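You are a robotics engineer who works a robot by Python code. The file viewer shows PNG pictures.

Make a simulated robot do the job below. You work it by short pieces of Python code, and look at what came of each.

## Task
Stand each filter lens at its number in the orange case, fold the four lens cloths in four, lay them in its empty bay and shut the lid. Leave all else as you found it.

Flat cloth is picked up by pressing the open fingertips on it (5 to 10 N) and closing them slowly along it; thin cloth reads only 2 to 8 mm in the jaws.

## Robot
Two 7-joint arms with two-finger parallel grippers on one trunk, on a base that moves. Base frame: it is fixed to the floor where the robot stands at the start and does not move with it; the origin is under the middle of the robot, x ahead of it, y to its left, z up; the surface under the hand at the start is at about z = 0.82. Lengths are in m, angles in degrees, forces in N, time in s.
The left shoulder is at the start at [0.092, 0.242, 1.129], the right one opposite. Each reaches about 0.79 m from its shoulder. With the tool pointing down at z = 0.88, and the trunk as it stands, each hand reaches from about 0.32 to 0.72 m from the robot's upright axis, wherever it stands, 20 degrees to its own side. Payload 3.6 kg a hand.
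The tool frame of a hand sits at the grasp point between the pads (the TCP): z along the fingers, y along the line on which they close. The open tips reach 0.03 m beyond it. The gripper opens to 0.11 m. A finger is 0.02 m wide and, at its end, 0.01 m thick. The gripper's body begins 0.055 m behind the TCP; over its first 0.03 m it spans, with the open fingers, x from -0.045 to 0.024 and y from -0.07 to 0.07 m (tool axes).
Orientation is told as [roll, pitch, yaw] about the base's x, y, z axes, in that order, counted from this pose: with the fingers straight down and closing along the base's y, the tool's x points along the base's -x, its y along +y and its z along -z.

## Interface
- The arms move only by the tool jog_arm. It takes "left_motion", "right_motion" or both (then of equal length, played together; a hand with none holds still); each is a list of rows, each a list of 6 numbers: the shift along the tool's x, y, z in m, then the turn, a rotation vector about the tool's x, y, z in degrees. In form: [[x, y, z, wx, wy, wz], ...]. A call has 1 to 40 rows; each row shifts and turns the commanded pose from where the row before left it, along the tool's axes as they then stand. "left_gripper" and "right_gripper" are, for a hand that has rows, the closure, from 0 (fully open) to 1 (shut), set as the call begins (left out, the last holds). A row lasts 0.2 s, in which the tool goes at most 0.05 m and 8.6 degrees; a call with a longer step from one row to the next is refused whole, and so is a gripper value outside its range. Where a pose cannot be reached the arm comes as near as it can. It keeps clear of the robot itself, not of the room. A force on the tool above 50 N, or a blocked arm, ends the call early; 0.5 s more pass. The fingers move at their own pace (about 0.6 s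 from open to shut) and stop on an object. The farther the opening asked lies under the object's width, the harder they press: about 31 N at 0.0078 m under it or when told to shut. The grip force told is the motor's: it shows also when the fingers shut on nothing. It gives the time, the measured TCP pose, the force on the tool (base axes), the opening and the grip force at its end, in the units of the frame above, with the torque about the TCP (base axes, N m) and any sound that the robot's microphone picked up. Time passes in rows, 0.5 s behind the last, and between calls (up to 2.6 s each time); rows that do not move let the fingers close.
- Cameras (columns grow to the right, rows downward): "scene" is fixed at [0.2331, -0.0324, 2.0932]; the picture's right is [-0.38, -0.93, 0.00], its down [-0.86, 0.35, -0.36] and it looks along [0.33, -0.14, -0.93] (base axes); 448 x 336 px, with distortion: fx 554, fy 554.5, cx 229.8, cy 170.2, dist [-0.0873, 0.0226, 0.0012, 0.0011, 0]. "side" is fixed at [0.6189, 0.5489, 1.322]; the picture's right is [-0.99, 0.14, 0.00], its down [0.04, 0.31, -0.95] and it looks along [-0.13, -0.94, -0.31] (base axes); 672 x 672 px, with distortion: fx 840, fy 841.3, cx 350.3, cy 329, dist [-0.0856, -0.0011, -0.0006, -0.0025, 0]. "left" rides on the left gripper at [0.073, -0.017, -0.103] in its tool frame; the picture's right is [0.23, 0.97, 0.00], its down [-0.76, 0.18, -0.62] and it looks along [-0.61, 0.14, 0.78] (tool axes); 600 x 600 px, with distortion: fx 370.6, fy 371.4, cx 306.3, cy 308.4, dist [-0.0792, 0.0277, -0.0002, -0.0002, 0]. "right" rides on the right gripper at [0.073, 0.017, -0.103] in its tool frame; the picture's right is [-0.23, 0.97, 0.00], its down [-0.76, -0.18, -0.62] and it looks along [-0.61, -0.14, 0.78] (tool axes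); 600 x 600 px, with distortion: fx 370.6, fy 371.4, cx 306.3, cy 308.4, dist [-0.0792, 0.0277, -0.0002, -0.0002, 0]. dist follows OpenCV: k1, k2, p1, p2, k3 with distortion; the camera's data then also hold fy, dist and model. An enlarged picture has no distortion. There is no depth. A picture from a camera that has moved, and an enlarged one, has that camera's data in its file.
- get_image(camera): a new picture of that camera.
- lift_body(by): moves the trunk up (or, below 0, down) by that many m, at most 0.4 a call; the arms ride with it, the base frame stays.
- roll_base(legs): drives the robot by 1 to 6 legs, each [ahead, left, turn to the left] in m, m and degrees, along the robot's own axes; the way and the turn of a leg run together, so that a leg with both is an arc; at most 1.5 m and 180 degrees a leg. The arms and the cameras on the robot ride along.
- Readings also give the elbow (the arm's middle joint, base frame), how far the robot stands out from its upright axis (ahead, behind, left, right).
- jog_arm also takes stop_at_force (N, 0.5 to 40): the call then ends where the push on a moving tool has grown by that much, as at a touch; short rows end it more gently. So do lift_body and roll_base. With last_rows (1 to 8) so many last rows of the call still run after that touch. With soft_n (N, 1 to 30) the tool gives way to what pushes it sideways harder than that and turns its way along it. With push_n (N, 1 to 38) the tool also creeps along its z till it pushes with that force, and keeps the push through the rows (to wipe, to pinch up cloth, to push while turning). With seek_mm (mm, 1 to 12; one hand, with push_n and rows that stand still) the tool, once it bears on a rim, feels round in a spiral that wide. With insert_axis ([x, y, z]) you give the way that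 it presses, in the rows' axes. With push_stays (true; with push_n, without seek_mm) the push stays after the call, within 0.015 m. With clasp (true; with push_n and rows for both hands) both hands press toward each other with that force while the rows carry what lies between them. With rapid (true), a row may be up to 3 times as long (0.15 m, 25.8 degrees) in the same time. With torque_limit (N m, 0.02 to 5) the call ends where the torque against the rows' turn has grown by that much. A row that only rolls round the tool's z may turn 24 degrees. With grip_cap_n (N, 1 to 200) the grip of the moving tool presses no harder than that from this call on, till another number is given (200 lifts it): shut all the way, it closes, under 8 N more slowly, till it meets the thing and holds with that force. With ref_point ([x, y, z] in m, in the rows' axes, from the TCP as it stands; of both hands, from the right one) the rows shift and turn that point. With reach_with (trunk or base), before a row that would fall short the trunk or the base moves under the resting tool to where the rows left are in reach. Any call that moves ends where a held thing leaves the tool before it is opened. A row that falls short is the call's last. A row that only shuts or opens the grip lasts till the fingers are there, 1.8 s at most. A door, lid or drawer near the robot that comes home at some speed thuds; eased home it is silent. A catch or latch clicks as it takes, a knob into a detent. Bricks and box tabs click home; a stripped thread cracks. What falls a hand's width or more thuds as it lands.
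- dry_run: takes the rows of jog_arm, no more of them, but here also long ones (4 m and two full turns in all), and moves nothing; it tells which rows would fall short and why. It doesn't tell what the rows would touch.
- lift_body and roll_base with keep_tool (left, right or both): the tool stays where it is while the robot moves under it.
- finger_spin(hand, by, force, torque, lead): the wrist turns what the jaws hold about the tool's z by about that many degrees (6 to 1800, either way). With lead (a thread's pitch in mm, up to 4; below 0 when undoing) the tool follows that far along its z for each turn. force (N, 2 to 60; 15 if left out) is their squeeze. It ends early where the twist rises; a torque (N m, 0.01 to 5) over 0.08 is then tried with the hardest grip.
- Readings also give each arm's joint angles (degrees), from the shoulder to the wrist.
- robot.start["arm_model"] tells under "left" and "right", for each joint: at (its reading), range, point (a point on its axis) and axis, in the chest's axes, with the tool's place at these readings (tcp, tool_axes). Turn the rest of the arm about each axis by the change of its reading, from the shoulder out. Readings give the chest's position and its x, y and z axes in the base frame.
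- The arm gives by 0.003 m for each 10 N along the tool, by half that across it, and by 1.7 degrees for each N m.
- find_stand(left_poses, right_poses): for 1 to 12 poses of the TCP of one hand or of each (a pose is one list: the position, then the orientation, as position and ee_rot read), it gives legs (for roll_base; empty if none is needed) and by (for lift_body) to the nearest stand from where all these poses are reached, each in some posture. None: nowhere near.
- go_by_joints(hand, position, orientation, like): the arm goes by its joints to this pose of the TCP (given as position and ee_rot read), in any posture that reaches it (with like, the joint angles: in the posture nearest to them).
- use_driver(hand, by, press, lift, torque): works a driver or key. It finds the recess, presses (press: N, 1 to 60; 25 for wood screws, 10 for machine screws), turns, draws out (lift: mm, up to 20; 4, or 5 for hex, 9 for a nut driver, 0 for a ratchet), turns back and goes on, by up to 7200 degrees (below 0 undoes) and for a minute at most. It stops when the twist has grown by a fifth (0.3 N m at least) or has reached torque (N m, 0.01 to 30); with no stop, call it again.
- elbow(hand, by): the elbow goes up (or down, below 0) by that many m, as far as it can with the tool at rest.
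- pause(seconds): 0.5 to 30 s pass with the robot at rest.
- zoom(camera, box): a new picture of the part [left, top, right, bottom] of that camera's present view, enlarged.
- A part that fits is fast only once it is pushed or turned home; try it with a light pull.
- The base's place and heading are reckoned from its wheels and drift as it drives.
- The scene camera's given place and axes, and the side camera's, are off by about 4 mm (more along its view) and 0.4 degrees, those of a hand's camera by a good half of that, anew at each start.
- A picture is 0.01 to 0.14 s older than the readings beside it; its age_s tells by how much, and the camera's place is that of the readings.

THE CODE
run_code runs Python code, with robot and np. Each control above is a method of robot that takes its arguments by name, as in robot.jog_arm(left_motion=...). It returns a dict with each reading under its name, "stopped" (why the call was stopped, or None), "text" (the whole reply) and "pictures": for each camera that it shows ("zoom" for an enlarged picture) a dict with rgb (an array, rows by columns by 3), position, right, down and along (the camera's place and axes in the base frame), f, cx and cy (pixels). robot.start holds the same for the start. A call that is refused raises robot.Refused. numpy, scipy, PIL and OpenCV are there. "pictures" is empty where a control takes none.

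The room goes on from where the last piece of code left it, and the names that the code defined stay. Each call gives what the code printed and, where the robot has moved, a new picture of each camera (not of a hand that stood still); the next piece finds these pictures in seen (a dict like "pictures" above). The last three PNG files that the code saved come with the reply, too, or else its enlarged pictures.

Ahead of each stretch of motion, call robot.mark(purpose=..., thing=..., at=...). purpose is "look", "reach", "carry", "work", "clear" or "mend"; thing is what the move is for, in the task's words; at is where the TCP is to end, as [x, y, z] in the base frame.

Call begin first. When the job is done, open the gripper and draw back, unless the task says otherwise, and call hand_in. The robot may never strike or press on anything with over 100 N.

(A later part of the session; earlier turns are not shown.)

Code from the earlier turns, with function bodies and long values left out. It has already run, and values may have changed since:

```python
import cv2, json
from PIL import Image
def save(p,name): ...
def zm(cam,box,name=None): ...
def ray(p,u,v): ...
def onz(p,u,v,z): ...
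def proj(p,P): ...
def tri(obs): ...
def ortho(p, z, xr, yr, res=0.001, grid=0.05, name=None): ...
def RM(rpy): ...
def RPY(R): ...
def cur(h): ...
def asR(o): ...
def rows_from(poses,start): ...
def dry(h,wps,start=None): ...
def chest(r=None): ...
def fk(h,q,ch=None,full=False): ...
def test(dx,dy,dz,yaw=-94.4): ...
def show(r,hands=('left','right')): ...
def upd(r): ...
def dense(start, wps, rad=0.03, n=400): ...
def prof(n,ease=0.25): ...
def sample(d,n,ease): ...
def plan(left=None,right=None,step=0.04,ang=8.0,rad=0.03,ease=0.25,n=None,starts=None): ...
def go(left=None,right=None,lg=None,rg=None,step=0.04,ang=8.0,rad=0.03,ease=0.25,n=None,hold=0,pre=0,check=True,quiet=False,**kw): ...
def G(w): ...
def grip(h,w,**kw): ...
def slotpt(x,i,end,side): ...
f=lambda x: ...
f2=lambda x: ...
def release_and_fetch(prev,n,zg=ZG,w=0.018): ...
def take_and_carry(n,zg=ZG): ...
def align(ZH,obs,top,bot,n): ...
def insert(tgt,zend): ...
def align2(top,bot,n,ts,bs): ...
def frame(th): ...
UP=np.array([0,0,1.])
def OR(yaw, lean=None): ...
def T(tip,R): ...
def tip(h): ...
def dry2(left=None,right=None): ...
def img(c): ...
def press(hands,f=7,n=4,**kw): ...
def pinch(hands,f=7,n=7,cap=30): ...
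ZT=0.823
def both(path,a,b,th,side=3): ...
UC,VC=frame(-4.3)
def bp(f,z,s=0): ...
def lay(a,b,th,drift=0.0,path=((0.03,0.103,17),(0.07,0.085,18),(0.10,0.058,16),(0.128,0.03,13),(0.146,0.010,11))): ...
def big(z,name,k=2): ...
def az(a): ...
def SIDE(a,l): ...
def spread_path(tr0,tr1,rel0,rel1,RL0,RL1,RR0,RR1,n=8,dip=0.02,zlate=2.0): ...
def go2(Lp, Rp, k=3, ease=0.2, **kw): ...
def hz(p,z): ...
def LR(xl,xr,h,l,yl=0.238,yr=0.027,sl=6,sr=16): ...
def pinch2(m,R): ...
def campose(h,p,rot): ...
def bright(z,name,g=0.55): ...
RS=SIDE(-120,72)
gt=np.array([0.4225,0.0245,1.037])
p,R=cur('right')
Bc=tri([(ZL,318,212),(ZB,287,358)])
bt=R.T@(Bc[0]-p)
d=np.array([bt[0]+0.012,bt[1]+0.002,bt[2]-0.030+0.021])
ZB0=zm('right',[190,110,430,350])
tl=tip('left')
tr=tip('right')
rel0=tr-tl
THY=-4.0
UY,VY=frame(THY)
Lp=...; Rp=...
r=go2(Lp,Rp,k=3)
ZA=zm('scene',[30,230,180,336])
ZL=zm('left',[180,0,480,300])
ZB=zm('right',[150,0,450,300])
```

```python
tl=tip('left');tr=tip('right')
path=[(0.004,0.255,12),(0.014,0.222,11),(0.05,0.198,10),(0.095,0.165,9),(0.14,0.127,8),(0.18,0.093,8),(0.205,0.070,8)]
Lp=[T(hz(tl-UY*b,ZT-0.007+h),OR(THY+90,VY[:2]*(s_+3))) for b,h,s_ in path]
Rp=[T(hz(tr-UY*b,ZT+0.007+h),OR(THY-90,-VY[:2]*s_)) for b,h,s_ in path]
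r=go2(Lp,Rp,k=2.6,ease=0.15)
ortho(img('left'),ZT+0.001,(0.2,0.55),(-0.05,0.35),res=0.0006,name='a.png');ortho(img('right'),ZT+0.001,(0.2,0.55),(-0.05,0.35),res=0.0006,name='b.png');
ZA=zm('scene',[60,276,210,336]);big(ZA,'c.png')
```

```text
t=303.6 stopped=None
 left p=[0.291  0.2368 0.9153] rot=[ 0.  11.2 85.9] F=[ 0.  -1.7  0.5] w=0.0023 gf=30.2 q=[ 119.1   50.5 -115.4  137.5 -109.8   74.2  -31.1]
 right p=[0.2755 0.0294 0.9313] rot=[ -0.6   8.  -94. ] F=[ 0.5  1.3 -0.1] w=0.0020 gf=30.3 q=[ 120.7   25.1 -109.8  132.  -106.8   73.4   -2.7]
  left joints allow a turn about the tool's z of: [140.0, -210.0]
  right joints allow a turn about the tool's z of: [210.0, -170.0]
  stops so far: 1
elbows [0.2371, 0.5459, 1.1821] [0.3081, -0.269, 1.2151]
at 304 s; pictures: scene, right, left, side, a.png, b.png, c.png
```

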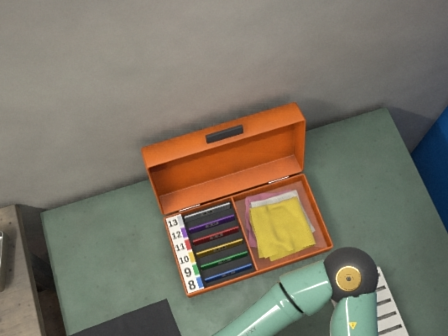

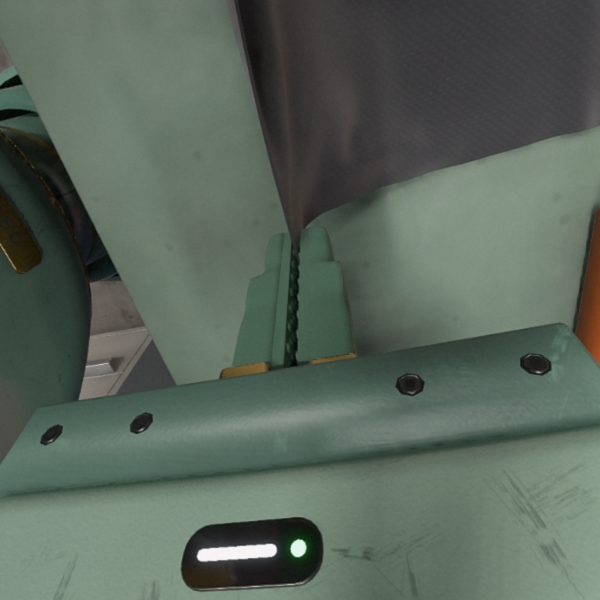

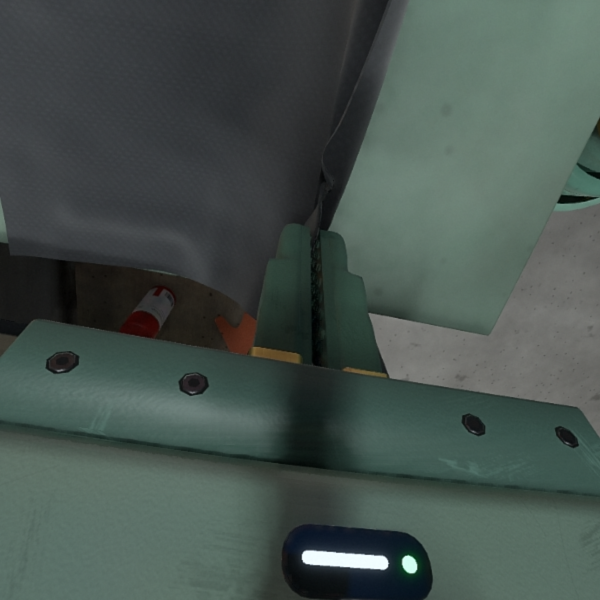

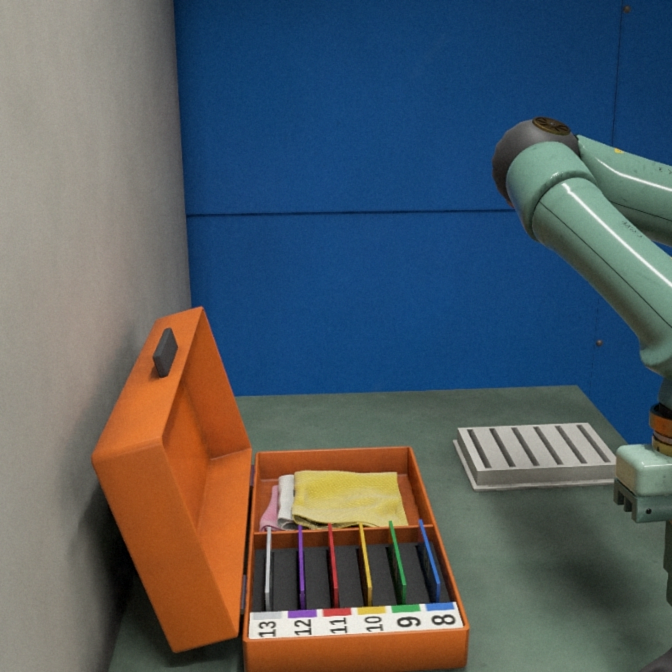

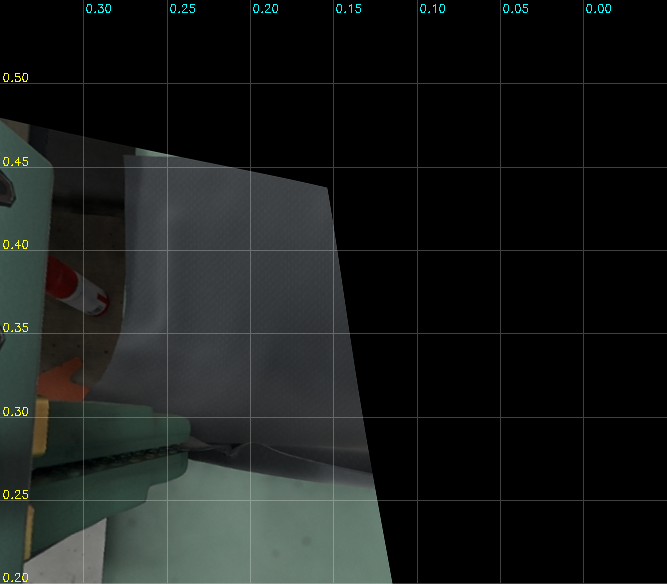

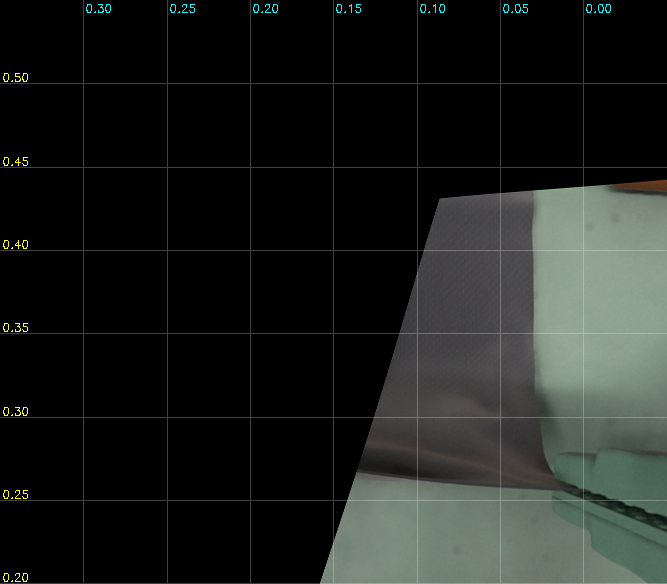

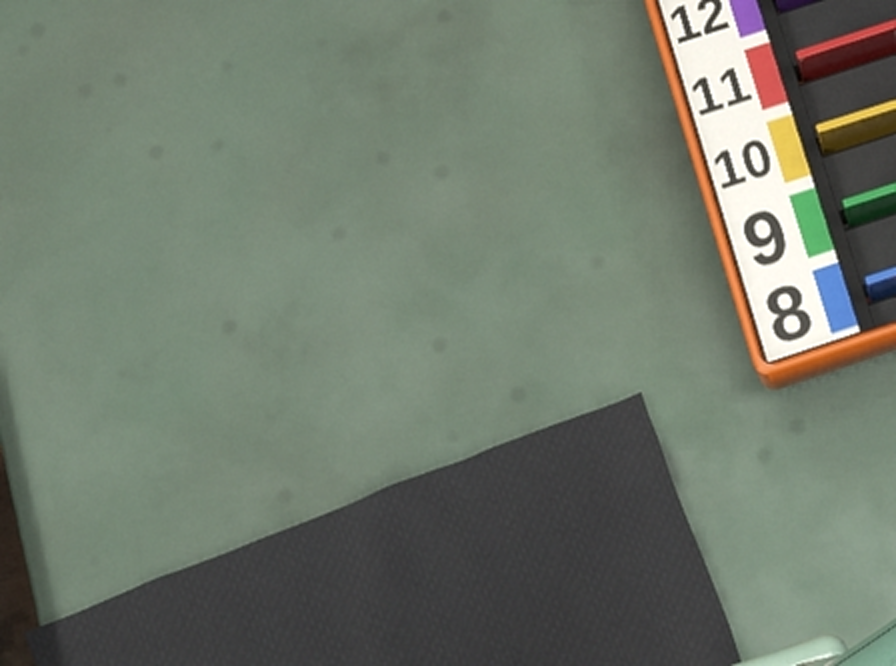

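```python
FRs=onz(ZA,641/2,394/2,ZT+0.001);FLs=onz(ZA,27/2,632/2,ZT+0.001);FLh=onz(seen['left'],10,254,ZT+0.001);print(FRs,FLs,FLh)
FR=FRs+(FLh-FLs)*np.array([1,0.3,0]);print(FR,tip('left'),tip('right'))
THY=-1.5;UY,VY=frame(THY)
def LR2(f,h,l,yl,yr):
    # f: distance short of the lower edge for a 2.2 cm grip
    return T([FLh[0]-0.008-f,yl,ZT-0.003+h],OR(THY+90,VY[:2]*12+UY[:2]*l)),T([FR[0]-f,yr,ZT+0.003+h],OR(THY-90,-VY[:2]*7+UY[:2]*l))
W=[LR2(0.145,0.088,2,0.231,0.0345),LR2(0.115,0.096,6,0.231,0.035),LR2(0.085,0.085,10,0.231,0.035),LR2(0.058,0.06,15,0.231,0.035),LR2(0.04,0.033,18,0.231,0.035)]
r=go2([w[0] for w in W],[w[1] for w in W],k=2.2,ease=0.25)
ZB=zm('right',[150,0,480,330]);ZL=zm('left',[150,20,480,350]);bright(ZL,'a.png');bright(ZB,'b.png')
```

```text
[0.4506 0.0327 0.824 ] [0.4554 0.2753 0.824 ] [0.4572 0.2758 0.824 ]
[0.4525 0.0328 0.824 ] [0.2906 0.231  0.8859] [0.2755 0.0336 0.9016]
t=306.3 stopped=None
 left p=[0.4181 0.237  0.8804] rot=[18.1 11.6 90.5] F=[ 0.3 -0.4 -0.1] w=0.0023 gf=30.5 q=[ 109.7   34.7 -114.9   92.1  -86.2   85.9  -69.1]
 right p=[0.4217 0.0309 0.888 ] rot=[-17.6   6.9 -92.6] F=[0.5 0.1 0. ] w=0.0020 gf=31.0 q=[ 109.2   17.  -112.6   83.9  -85.4   86.3  -56. ]
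  left joints allow a turn about the tool's z of: [100.0, -240.0]
  right joints allow a turn about the tool's z of: [230.0, -110.0]
  stops so far: 1
elbows [0.2951, 0.4781, 1.155] [0.3309, -0.2268, 1.159]
at 306 s; pictures: scene, right, left, side, a.png, b.png
```

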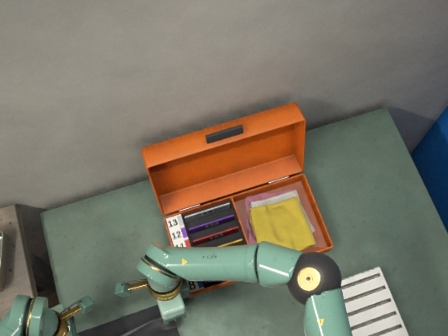

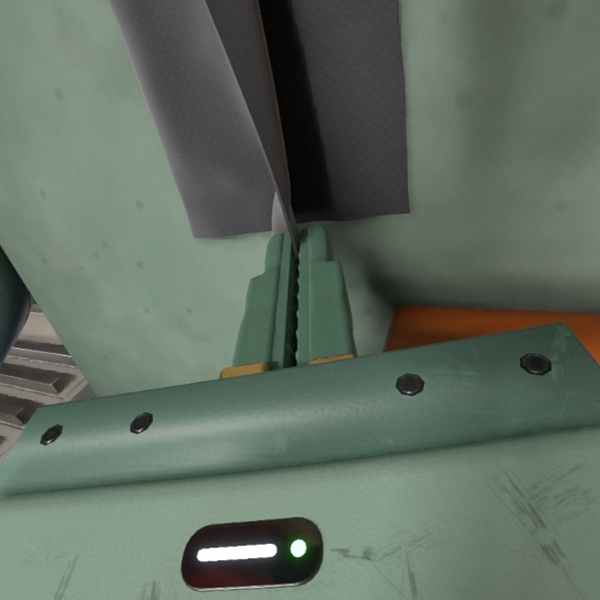

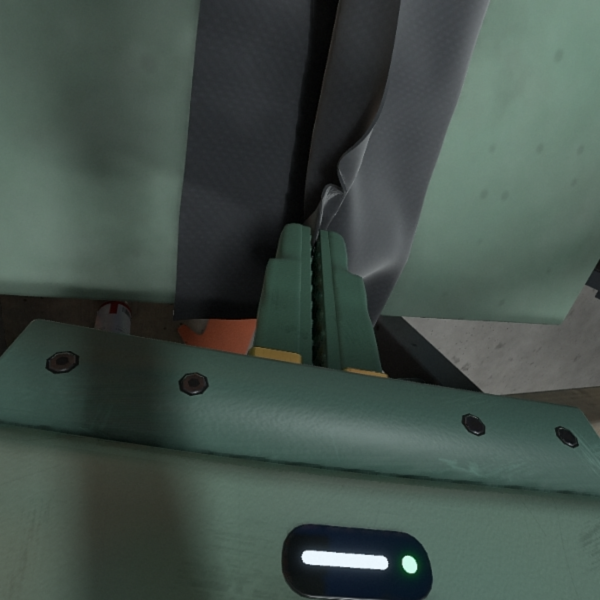

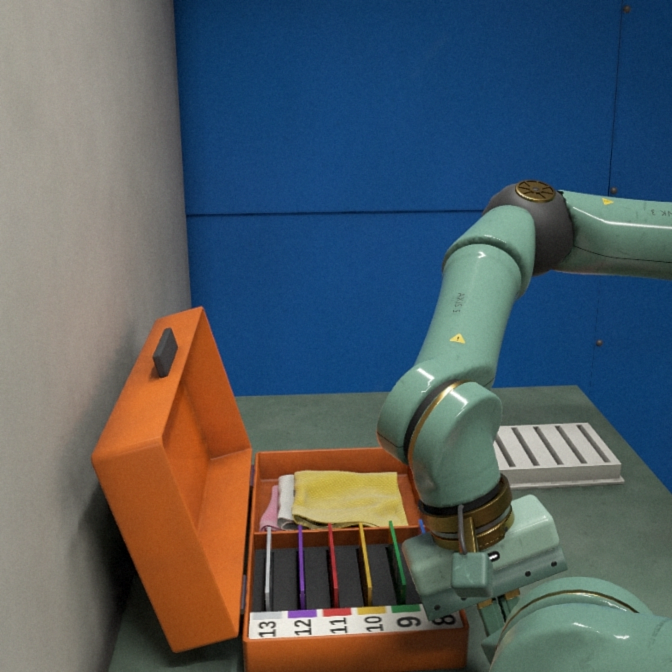

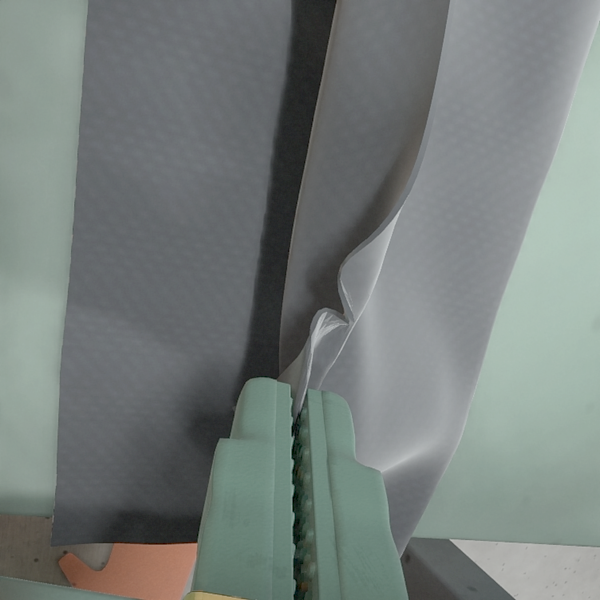

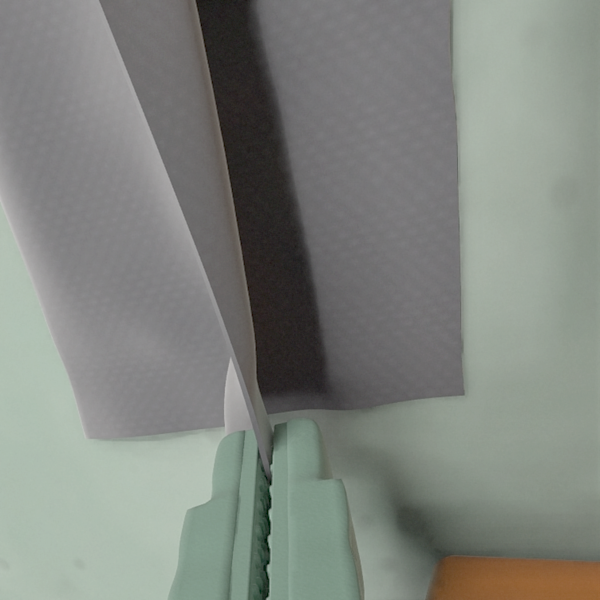

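```python
print(onz(ZL,52,545,ZT+0.001),onz(ZL,403,553,ZT+0.004),'|',onz(ZB,464,394,ZT+0.001),onz(ZB,88,437,ZT+0.004))
print(tip('left'),tip('right'))
ZA=zm('scene',[60,290,200,336]);Image.fromarray(cv2.resize((255*(ZA['rgb']/255.)**0.6).astype(np.uint8),None,fx=2,fy=2,interpolation=cv2.INTER_CUBIC)).save('a.png')
```

```text
[0.4587 0.2791 0.824 ] [0.3453 0.2844 0.827 ] | [0.4503 0.0327 0.824 ] [0.3321 0.0342 0.827 ]
[0.4088 0.2312 0.8525] [0.4128 0.0347 0.8596]
at 306 s; pictures: a.png
```

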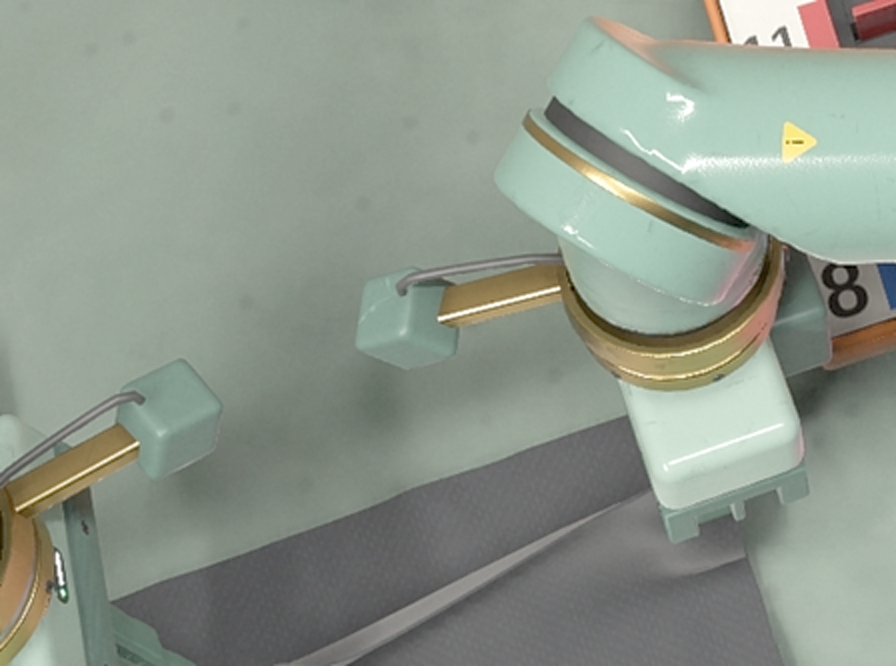

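```python
W=[(T([0.42,0.2315,ZT+0.021],OR(THY+90,VY[:2]*11+UY[:2]*28)),T([0.425,0.035,ZT+0.026],OR(THY-90,-VY[:2]*5+UY[:2]*27))),
   (T([0.428,0.2315,ZT+0.014],OR(THY+90,VY[:2]*10+UY[:2]*38)),T([0.433,0.035,ZT+0.017],OR(THY-90,-VY[:2]*4+UY[:2]*35)))]
r=go2([w[0] for w in W],[w[1] for w in W],k=2.5,ease=0.3)
ZL=zm('left',[150,20,480,350]);bright(ZL,'c.png')
robot.mark(purpose='clear',thing='dark lens cloth',at=[0.45,0.035,0.93])
W=[(T([0.447,0.235,ZT+0.04],OR(THY+90,VY[:2]*9+UY[:2]*32)),T([0.45,0.035,ZT+0.043],OR(THY-90,-VY[:2]*4+UY[:2]*28))),
   (T([0.45,0.24,ZT+0.085],OR(THY+90,VY[:2]*6+UY[:2]*8)),T([0.44,0.035,ZT+0.085],OR(THY-90,-VY[:2]*4+UY[:2]*8)))]
r=go(left=[w[0] for w in W],right=[w[1] for w in W],lg=G(0.022),rg=G(0.018),pre=2,step=0.02,ang=6)
for h,n in (('left','a.png'),('right','b.png')):
    im=ortho(img(h),ZT+0.002,(0.28,0.53),(-0.05,0.35),res=0.0005);Image.fromarray((255*(im/255.)**0.6).astype(np.uint8)).save(n)
```

```text
t=307.9 stopped=None
 left p=[0.4463 0.236  0.8609] rot=[38.3  9.4 91.7] F=[ 0.2 -0.1 -0.4] w=0.0023 gf=30.5 q=[ 103.1   17.8 -121.5   57.8  -80.   113.6  -99.5]
 right p=[0.45   0.0331 0.8641] rot=[-35.2   3.4 -92.5] F=[0.5 0.2 0.1] w=0.0020 gf=30.9 q=[ 101.8    1.4 -119.9   47.8  -79.9  113.5  -88.1]
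  left joints allow a turn about the tool's z of: [70.0, -270.0]
  right joints allow a turn about the tool's z of: [260.0, -80.0]
  stops so far: 1
elbows [0.3299, 0.3942, 1.1222] [0.3388, -0.1441, 1.1161]
t=310.4 stopped=None
 left p=[0.4549 0.2415 0.9373] rot=[ 8.2  5.7 88.7] F=[0.2 0.3 0. ] w=0.0223 gf=0.0 q=[ 119.7   32.1 -117.1   91.6  -89.9   87.8  -66.9]
 right p=[0.4439 0.0322 0.9381] rot=[ -8.    4.5 -91.6] F=[ 0.  -0.6 -0.5] w=0.0180 gf=0.1 q=[ 117.1   16.4 -112.5   86.4  -89.    86.6  -52. ]
  left joints allow a turn about the tool's z of: [100.0, -240.0]
  right joints allow a turn about the tool's z of: [220.0, -120.0]
  stops so far: 1
at 310 s; pictures: scene, right, left, side, c.png, a.png, b.png
```

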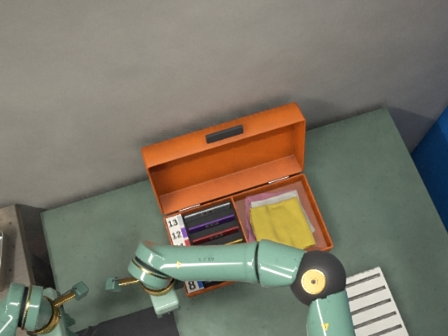

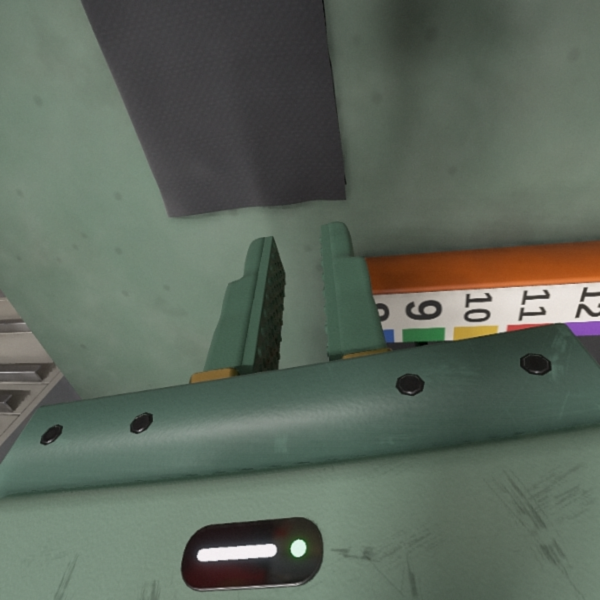

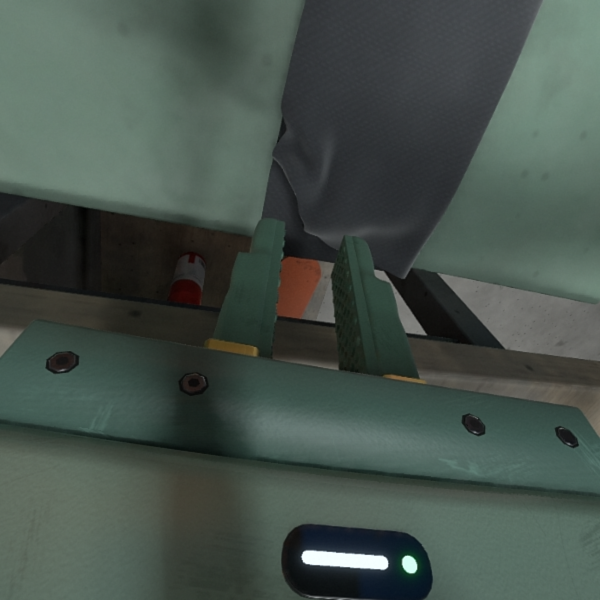

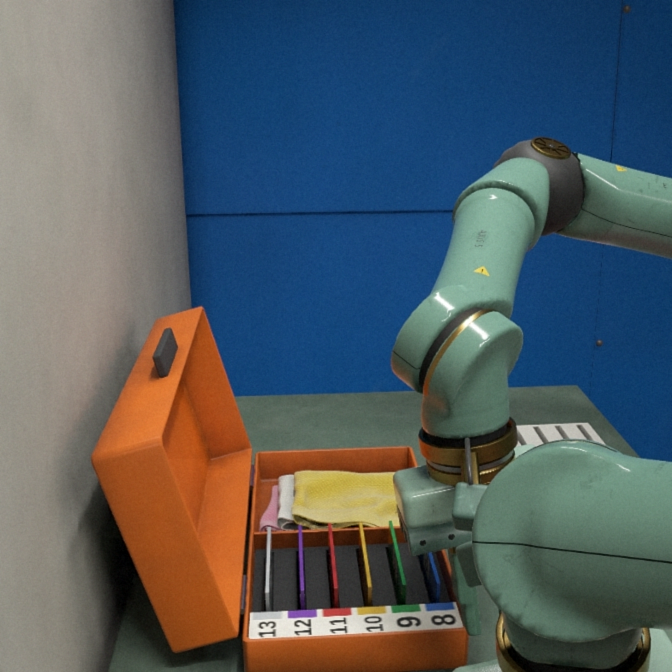

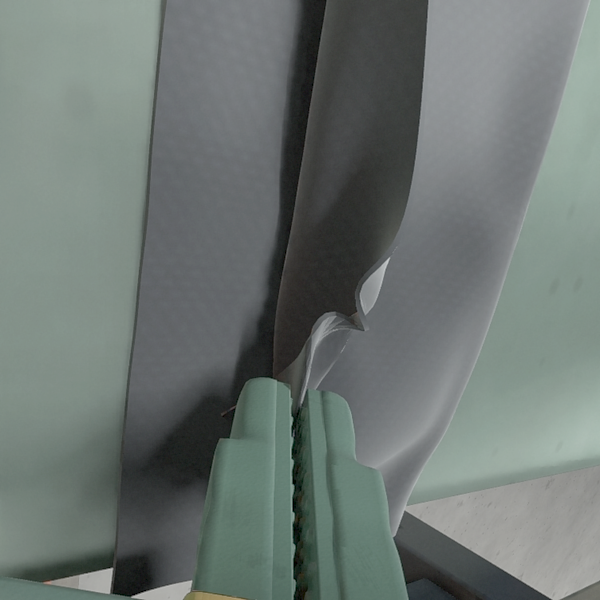

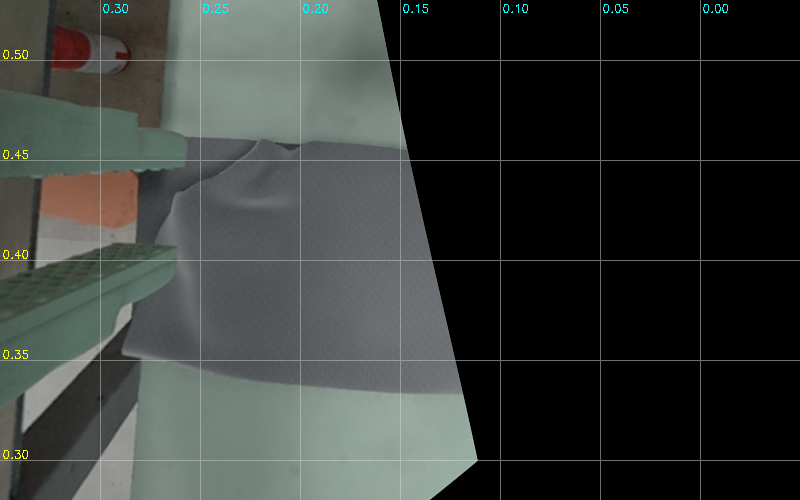

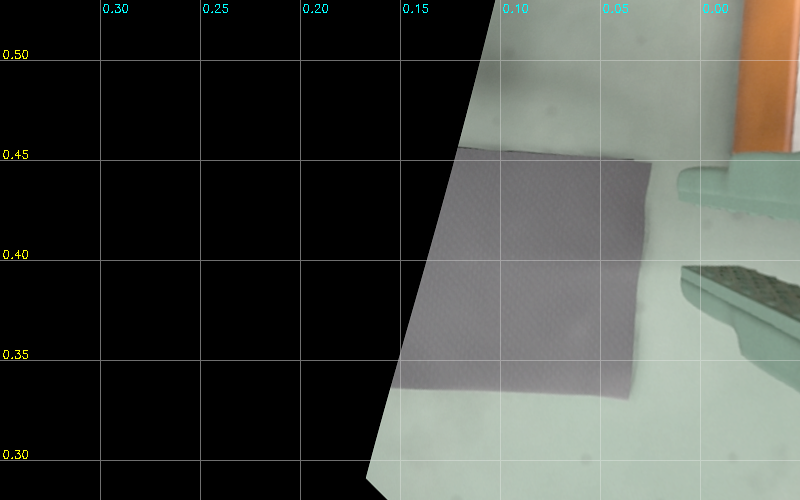

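```python
m=np.array([0.396,0.157,ZT]);RM2=OR(-183)
robot.mark(purpose='reach',thing='dark lens cloth',at=list(m+UP*0.03))
r=go(left=[T([0.44,0.28,0.99],OR(86)),T([0.39,0.35,1.04],OR(84))],
     right=[T([0.42,0.075,0.91],OR(-132)),T(m+UP*0.06,OR(-173)),T(m+UP*0.028,RM2)],rg=G(0.046))
print(r['left_elbow'],r['right_elbow'])
im=ortho(img('right'),ZT+0.003,(0.28,0.53),(0.0,0.35),res=0.0005);Image.fromarray((255*(im/255.)**0.6).astype(np.uint8)).save('b.png')
ZB=zm('right',[0,80,200,280]);bright(ZB,'a.png')
```

```text
t=313.7 stopped=None
 left p=[0.389  0.3512 1.0694] rot=[-0.2  0.  84.3] F=[ 0.5 -0.2  0.4] w=0.0223 gf=0.0 q=[ 146.7   52.9 -121.8  111.5  -97.3  104.8  -78.4]
 right p=[0.3966 0.1573 0.8801] rot=[  0.2  -0.2 177. ] F=[-0.1 -0.3  0.3] w=0.0458 gf=0.1 q=[ 112.4   -5.4 -113.7   81.7  -97.4   80.3   62. ]
  left joints allow a turn about the tool's z of: [90.0, -250.0]
  right joints allow a turn about the tool's z of: [110.0, -230.0]
  stops so far: 1
[0.1831, 0.556, 1.263] [0.332, -0.105, 1.1729]
at 314 s; pictures: scene, right, left, side, b.png, a.png
```

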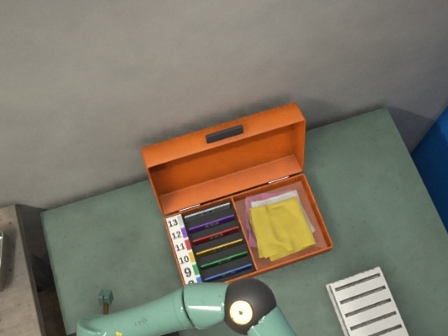

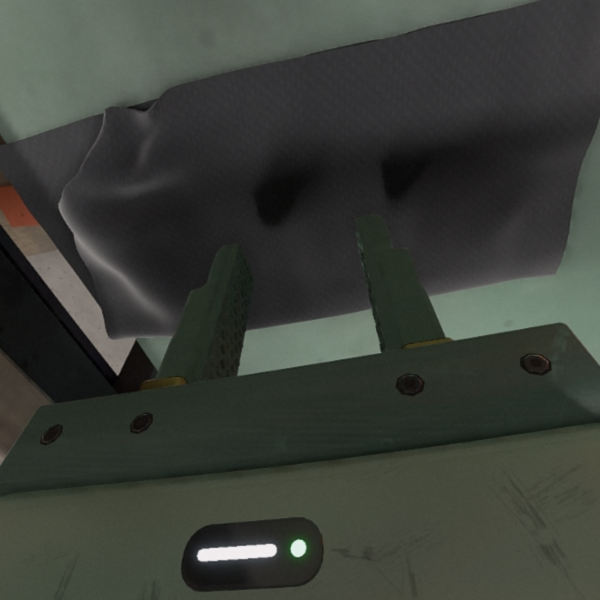

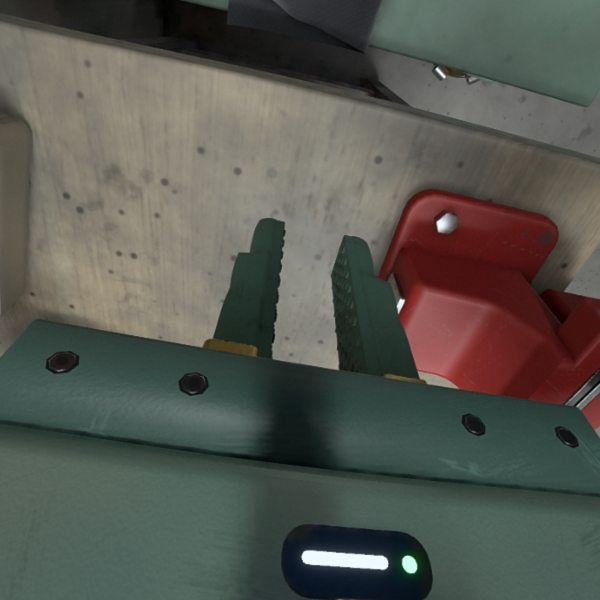

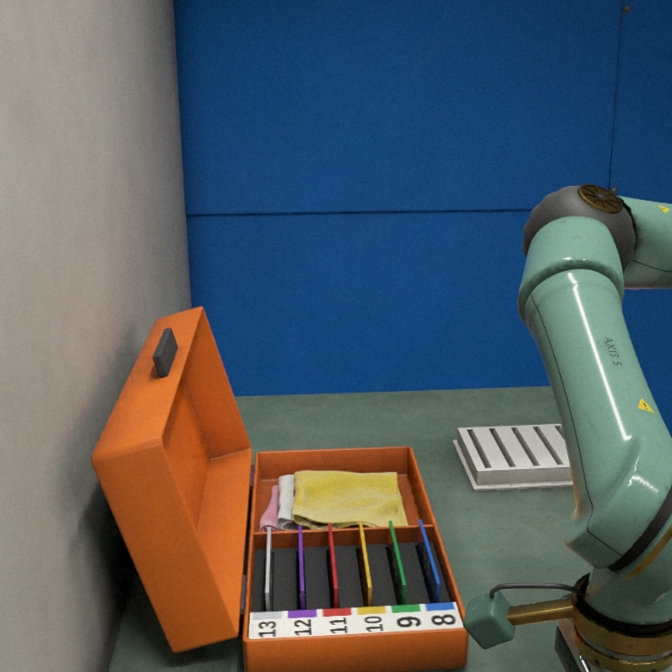

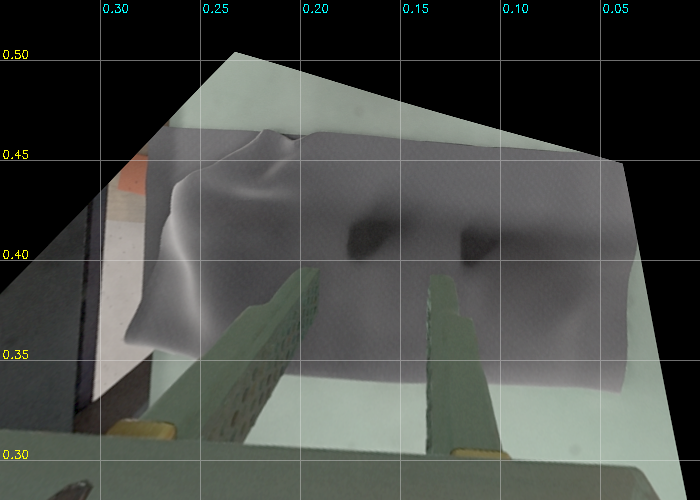

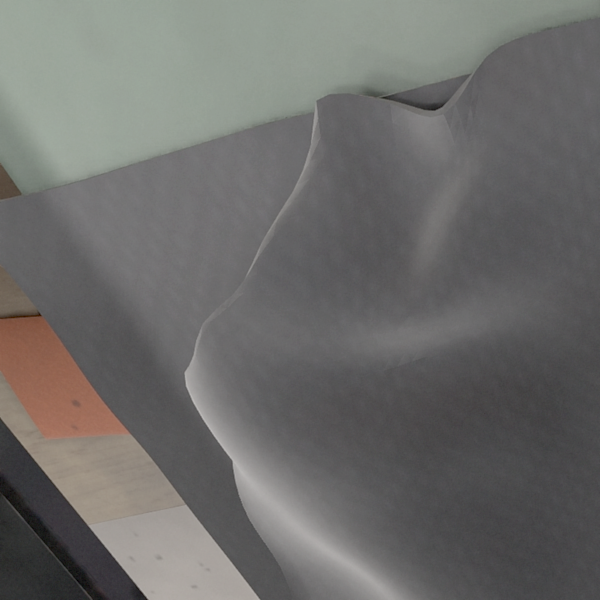

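```python
robot.mark(purpose='work',thing='dark lens cloth',at=[0.401,0.157,0.853])
r=pinch2(np.array([0.401,0.1565,0.829]),RM2)
im=ortho(img('right'),ZT+0.003,(0.28,0.53),(0.0,0.35),res=0.0005);Image.fromarray((255*(im/255.)**0.6).astype(np.uint8)).save('b.png')
```

```text
t=314.9 stopped=None
 right p=[0.4009 0.1558 0.8593] rot=[  0.2  -0.2 177.1] F=[-0.1 -0.3  0.2] w=0.0458 gf=0.0 q=[ 110.    -5.9 -115.1   80.   -98.4   78.6   61.8]
  right joints allow a turn about the tool's z of: [110.0, -230.0]
  stops so far: 1
t=316.2 stopped=None
 right p=[0.4012 0.1562 0.8537] rot=[ -0.1   0.1 176.8] F=[ 1.8 -0.5  9.5] w=0.0458 gf=0.0 q=[ 109.3   -5.9 -115.4   80.1  -99.1   77.8   62.8]
  left_mean force: [0.01, 0.18, 0.16]
  right_mean force: [0.3, 0.03, 5.08]
  right joints allow a turn about the tool's z of: [110.0, -230.0]
  stops so far: 1
t=321.2 stopped=None
 right p=[0.4013 0.1558 0.8538] rot=[ -0.3   0.  177.1] F=[-0.7 -1.6  8.8] w=0.0035 gf=7.4 q=[ 109.2   -5.7 -115.3   80.1  -99.    77.7   62.4]
  left_mean force: [0.01, 0.19, 0.01]
  right_mean force: [-0.59, -1.64, 8.86]
  right joints allow a turn about the tool's z of: [110.0, -230.0]
  stops so far: 1
t=322.0 stopped=None
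 right p=[0.4011 0.156  0.8539] rot=[ -0.2   0.1 177. ] F=[ 0.3 -1.6  5.9] w=0.0029 gf=30.8 q=[ 109.3   -5.8 -115.3   80.2  -99.1   77.7   62.7]
  left_mean force: [0.07, 0.22, 0.02]
  right_mean force: [-0.33, -1.64, 7.51]
  right joints allow a turn about the tool's z of: [110.0, -230.0]
  stops so far: 1
at 322 s; pictures: scene, right, side, b.png
```

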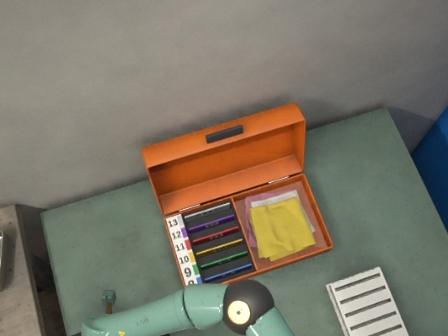

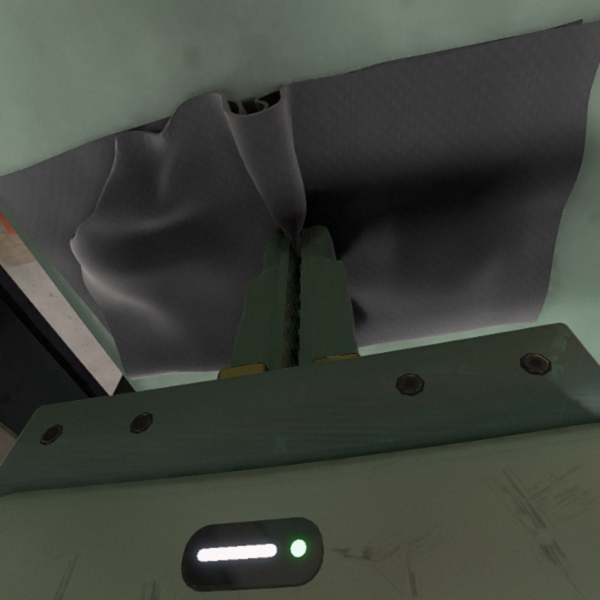

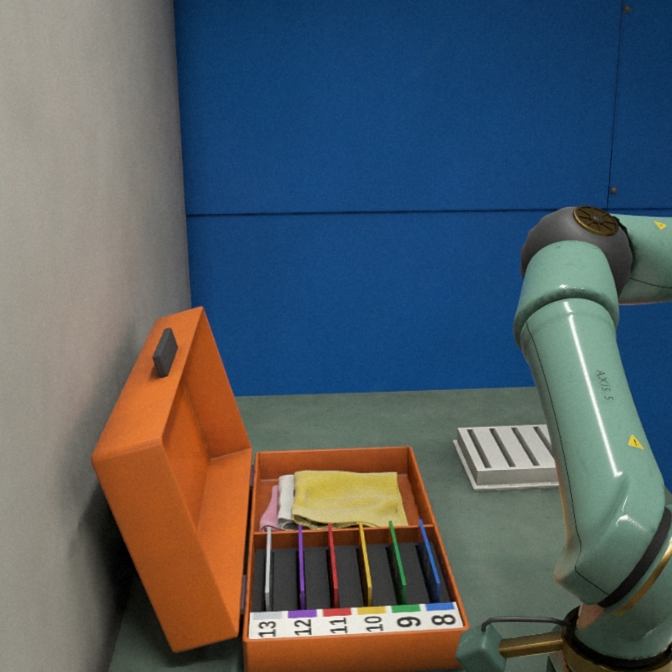

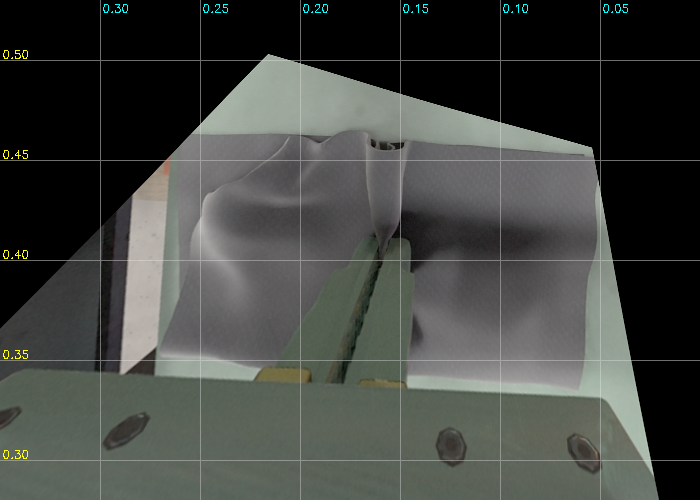

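```python
m0=tip('right')
robot.mark(purpose='carry',thing='dark lens cloth',at=list(bp(0.04,0.895)))
r=go(right=[T(m0+UP*0.155,RM2),T([0.35,-0.02,0.995],OR(-160)),T([0.345,-0.18,0.99],OR(-115)),T(bp(-0.15,0.98,-0.003),OR(-94.3))],step=0.028,ang=6,rad=0.05)
ZS=zm('side',[425,370,575,520]);bright(ZS,'c.png')
ZA=zm('scene',[255,250,325,320]);Image.fromarray(cv2.resize((255*(ZA['rgb']/255.)**0.6).astype(np.uint8),None,fx=2,fy=2,interpolation=cv2.INTER_CUBIC)).save('a.png')
ZB=zm('right',[180,20,420,260]);bright(ZB,'b.png')
```

```text
t=328.5 stopped=None
 right p=[ 0.3631 -0.2677  1.009 ] rot=[  0.   -0.2 -94.5] F=[ 0.  -0.1 -0.3] w=0.0029 gf=30.8 q=[ 142.2   70.3 -123.1  118.1 -111.   108.2  -76.1]
  right joints allow a turn about the tool's z of: [250.0, -100.0]
  stops so far: 1
at 329 s; pictures: scene, right, side, c.png, a.png, b.png
```

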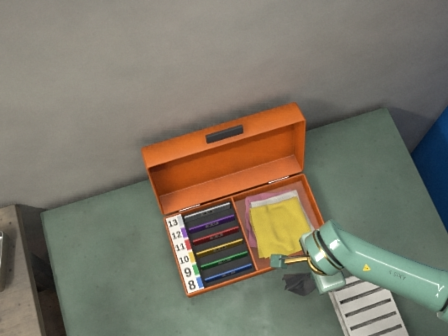

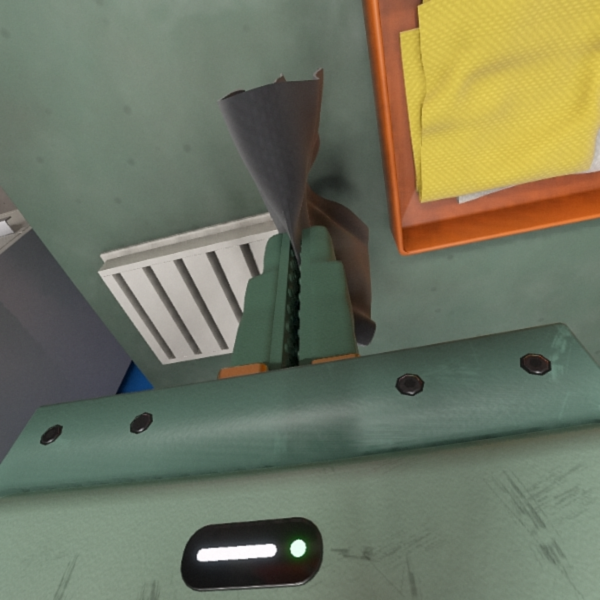

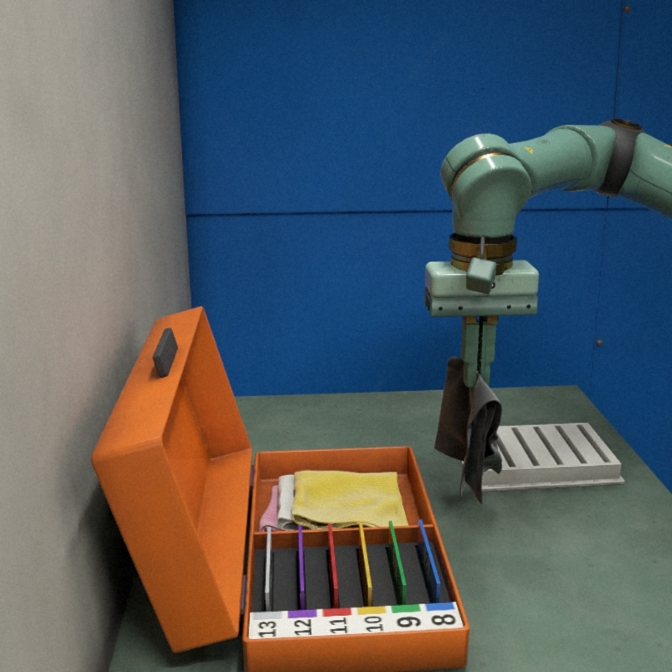

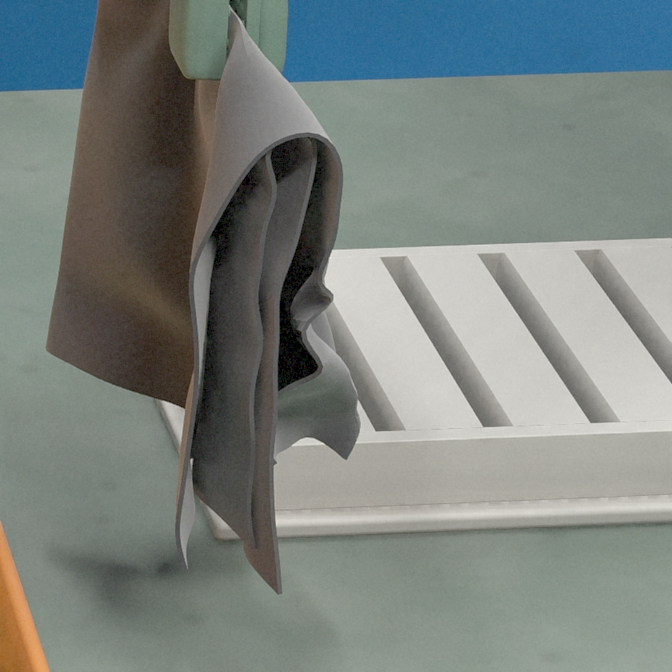

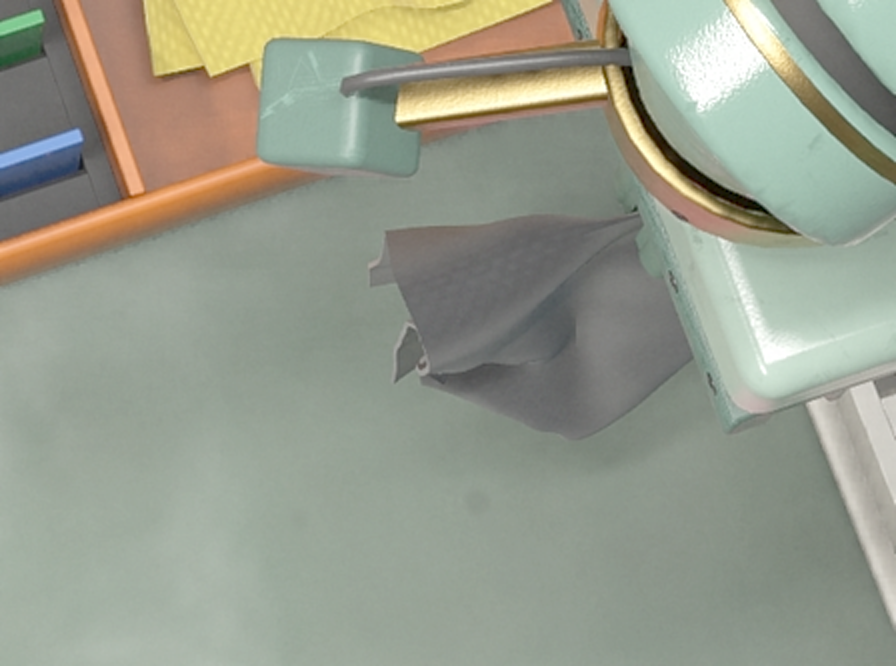

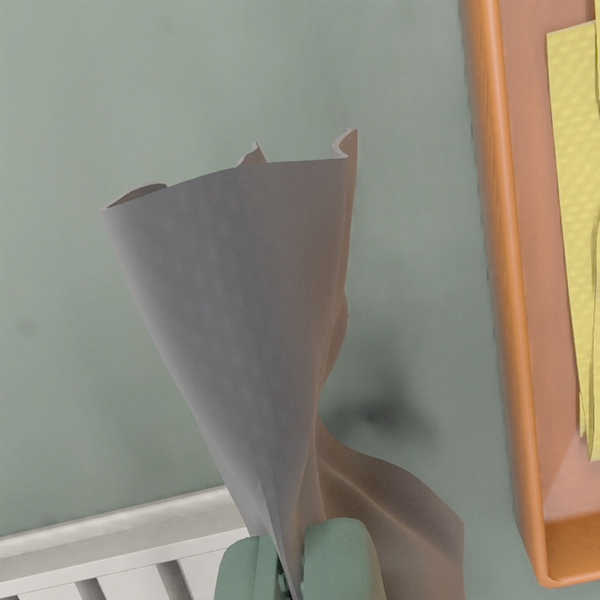

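```python
print(cur('right'), cur('left'))
zm('side',[240,330,560,650],'a.png')
p=img('right'); 
from PIL import Image
Image.fromarray(p['rgb']).save('b.png')
p=img('scene'); Image.fromarray(p['rgb']).resize((896,672)).save('c.png')
```

```text
(array([ 0.3631, -0.2677,  1.009 ]), array([[ 0.0785,  0.9969, -0.0003],
       [ 0.9969, -0.0785, -0.0035],
       [-0.0035,  0.    , -1.    ]])) (array([0.3896, 0.3513, 1.0699]), array([[-0.0993, -0.995 ,  0.0035],
       [-0.9951,  0.0993, -0.0003],
       [ 0.    , -0.0035, -1.    ]]))
at 329 s; pictures: a.png, b.png, c.png
```

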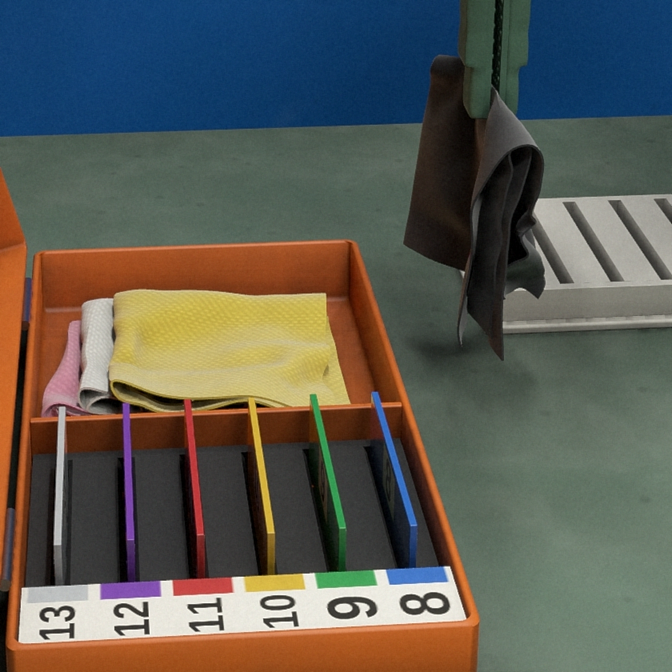

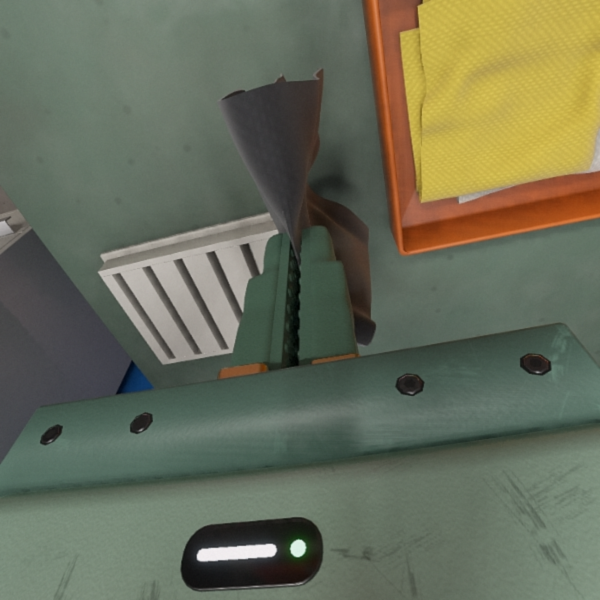

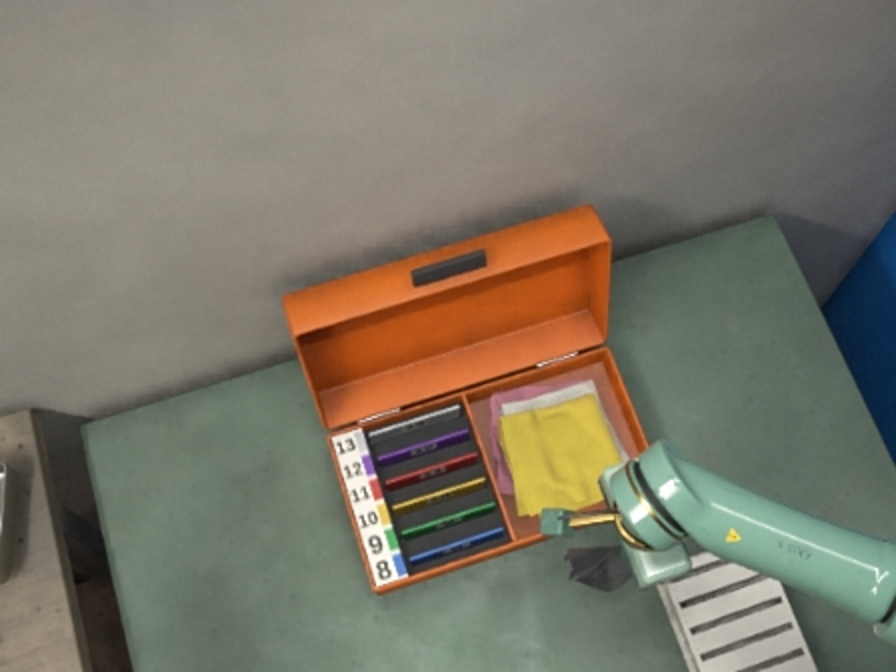

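```python
RB=OR(-94.3); s=-0.003
robot.mark(purpose="carry",thing="dark lens cloth",at=list(map(float,T(bp(0.038,0.864,s),OR(-94.3,UC[:2]*12))[0])))
r=go(right=[T(bp(-0.11,0.95,s),RB),T(bp(-0.05,0.928,s),RB),T(bp(-0.008,0.914,s),RB)],step=0.018,ease=0.2)
zm('side',[240,380,460,600],'a.png')
```

```text
t=331.4 stopped=None
 right p=[ 0.5061 -0.2791  0.9442] rot=[  0.   -0.4 -94.3] F=[-0.1 -0.3  0. ] w=0.0029 gf=31.0 q=[ 121.3   49.7 -119.5   81.7 -103.6   93.4  -86.3]
  right joints allow a turn about the tool's z of: [260.0, -80.0]
  stops so far: 1
at 332 s; pictures: scene, right, side, a.png
```

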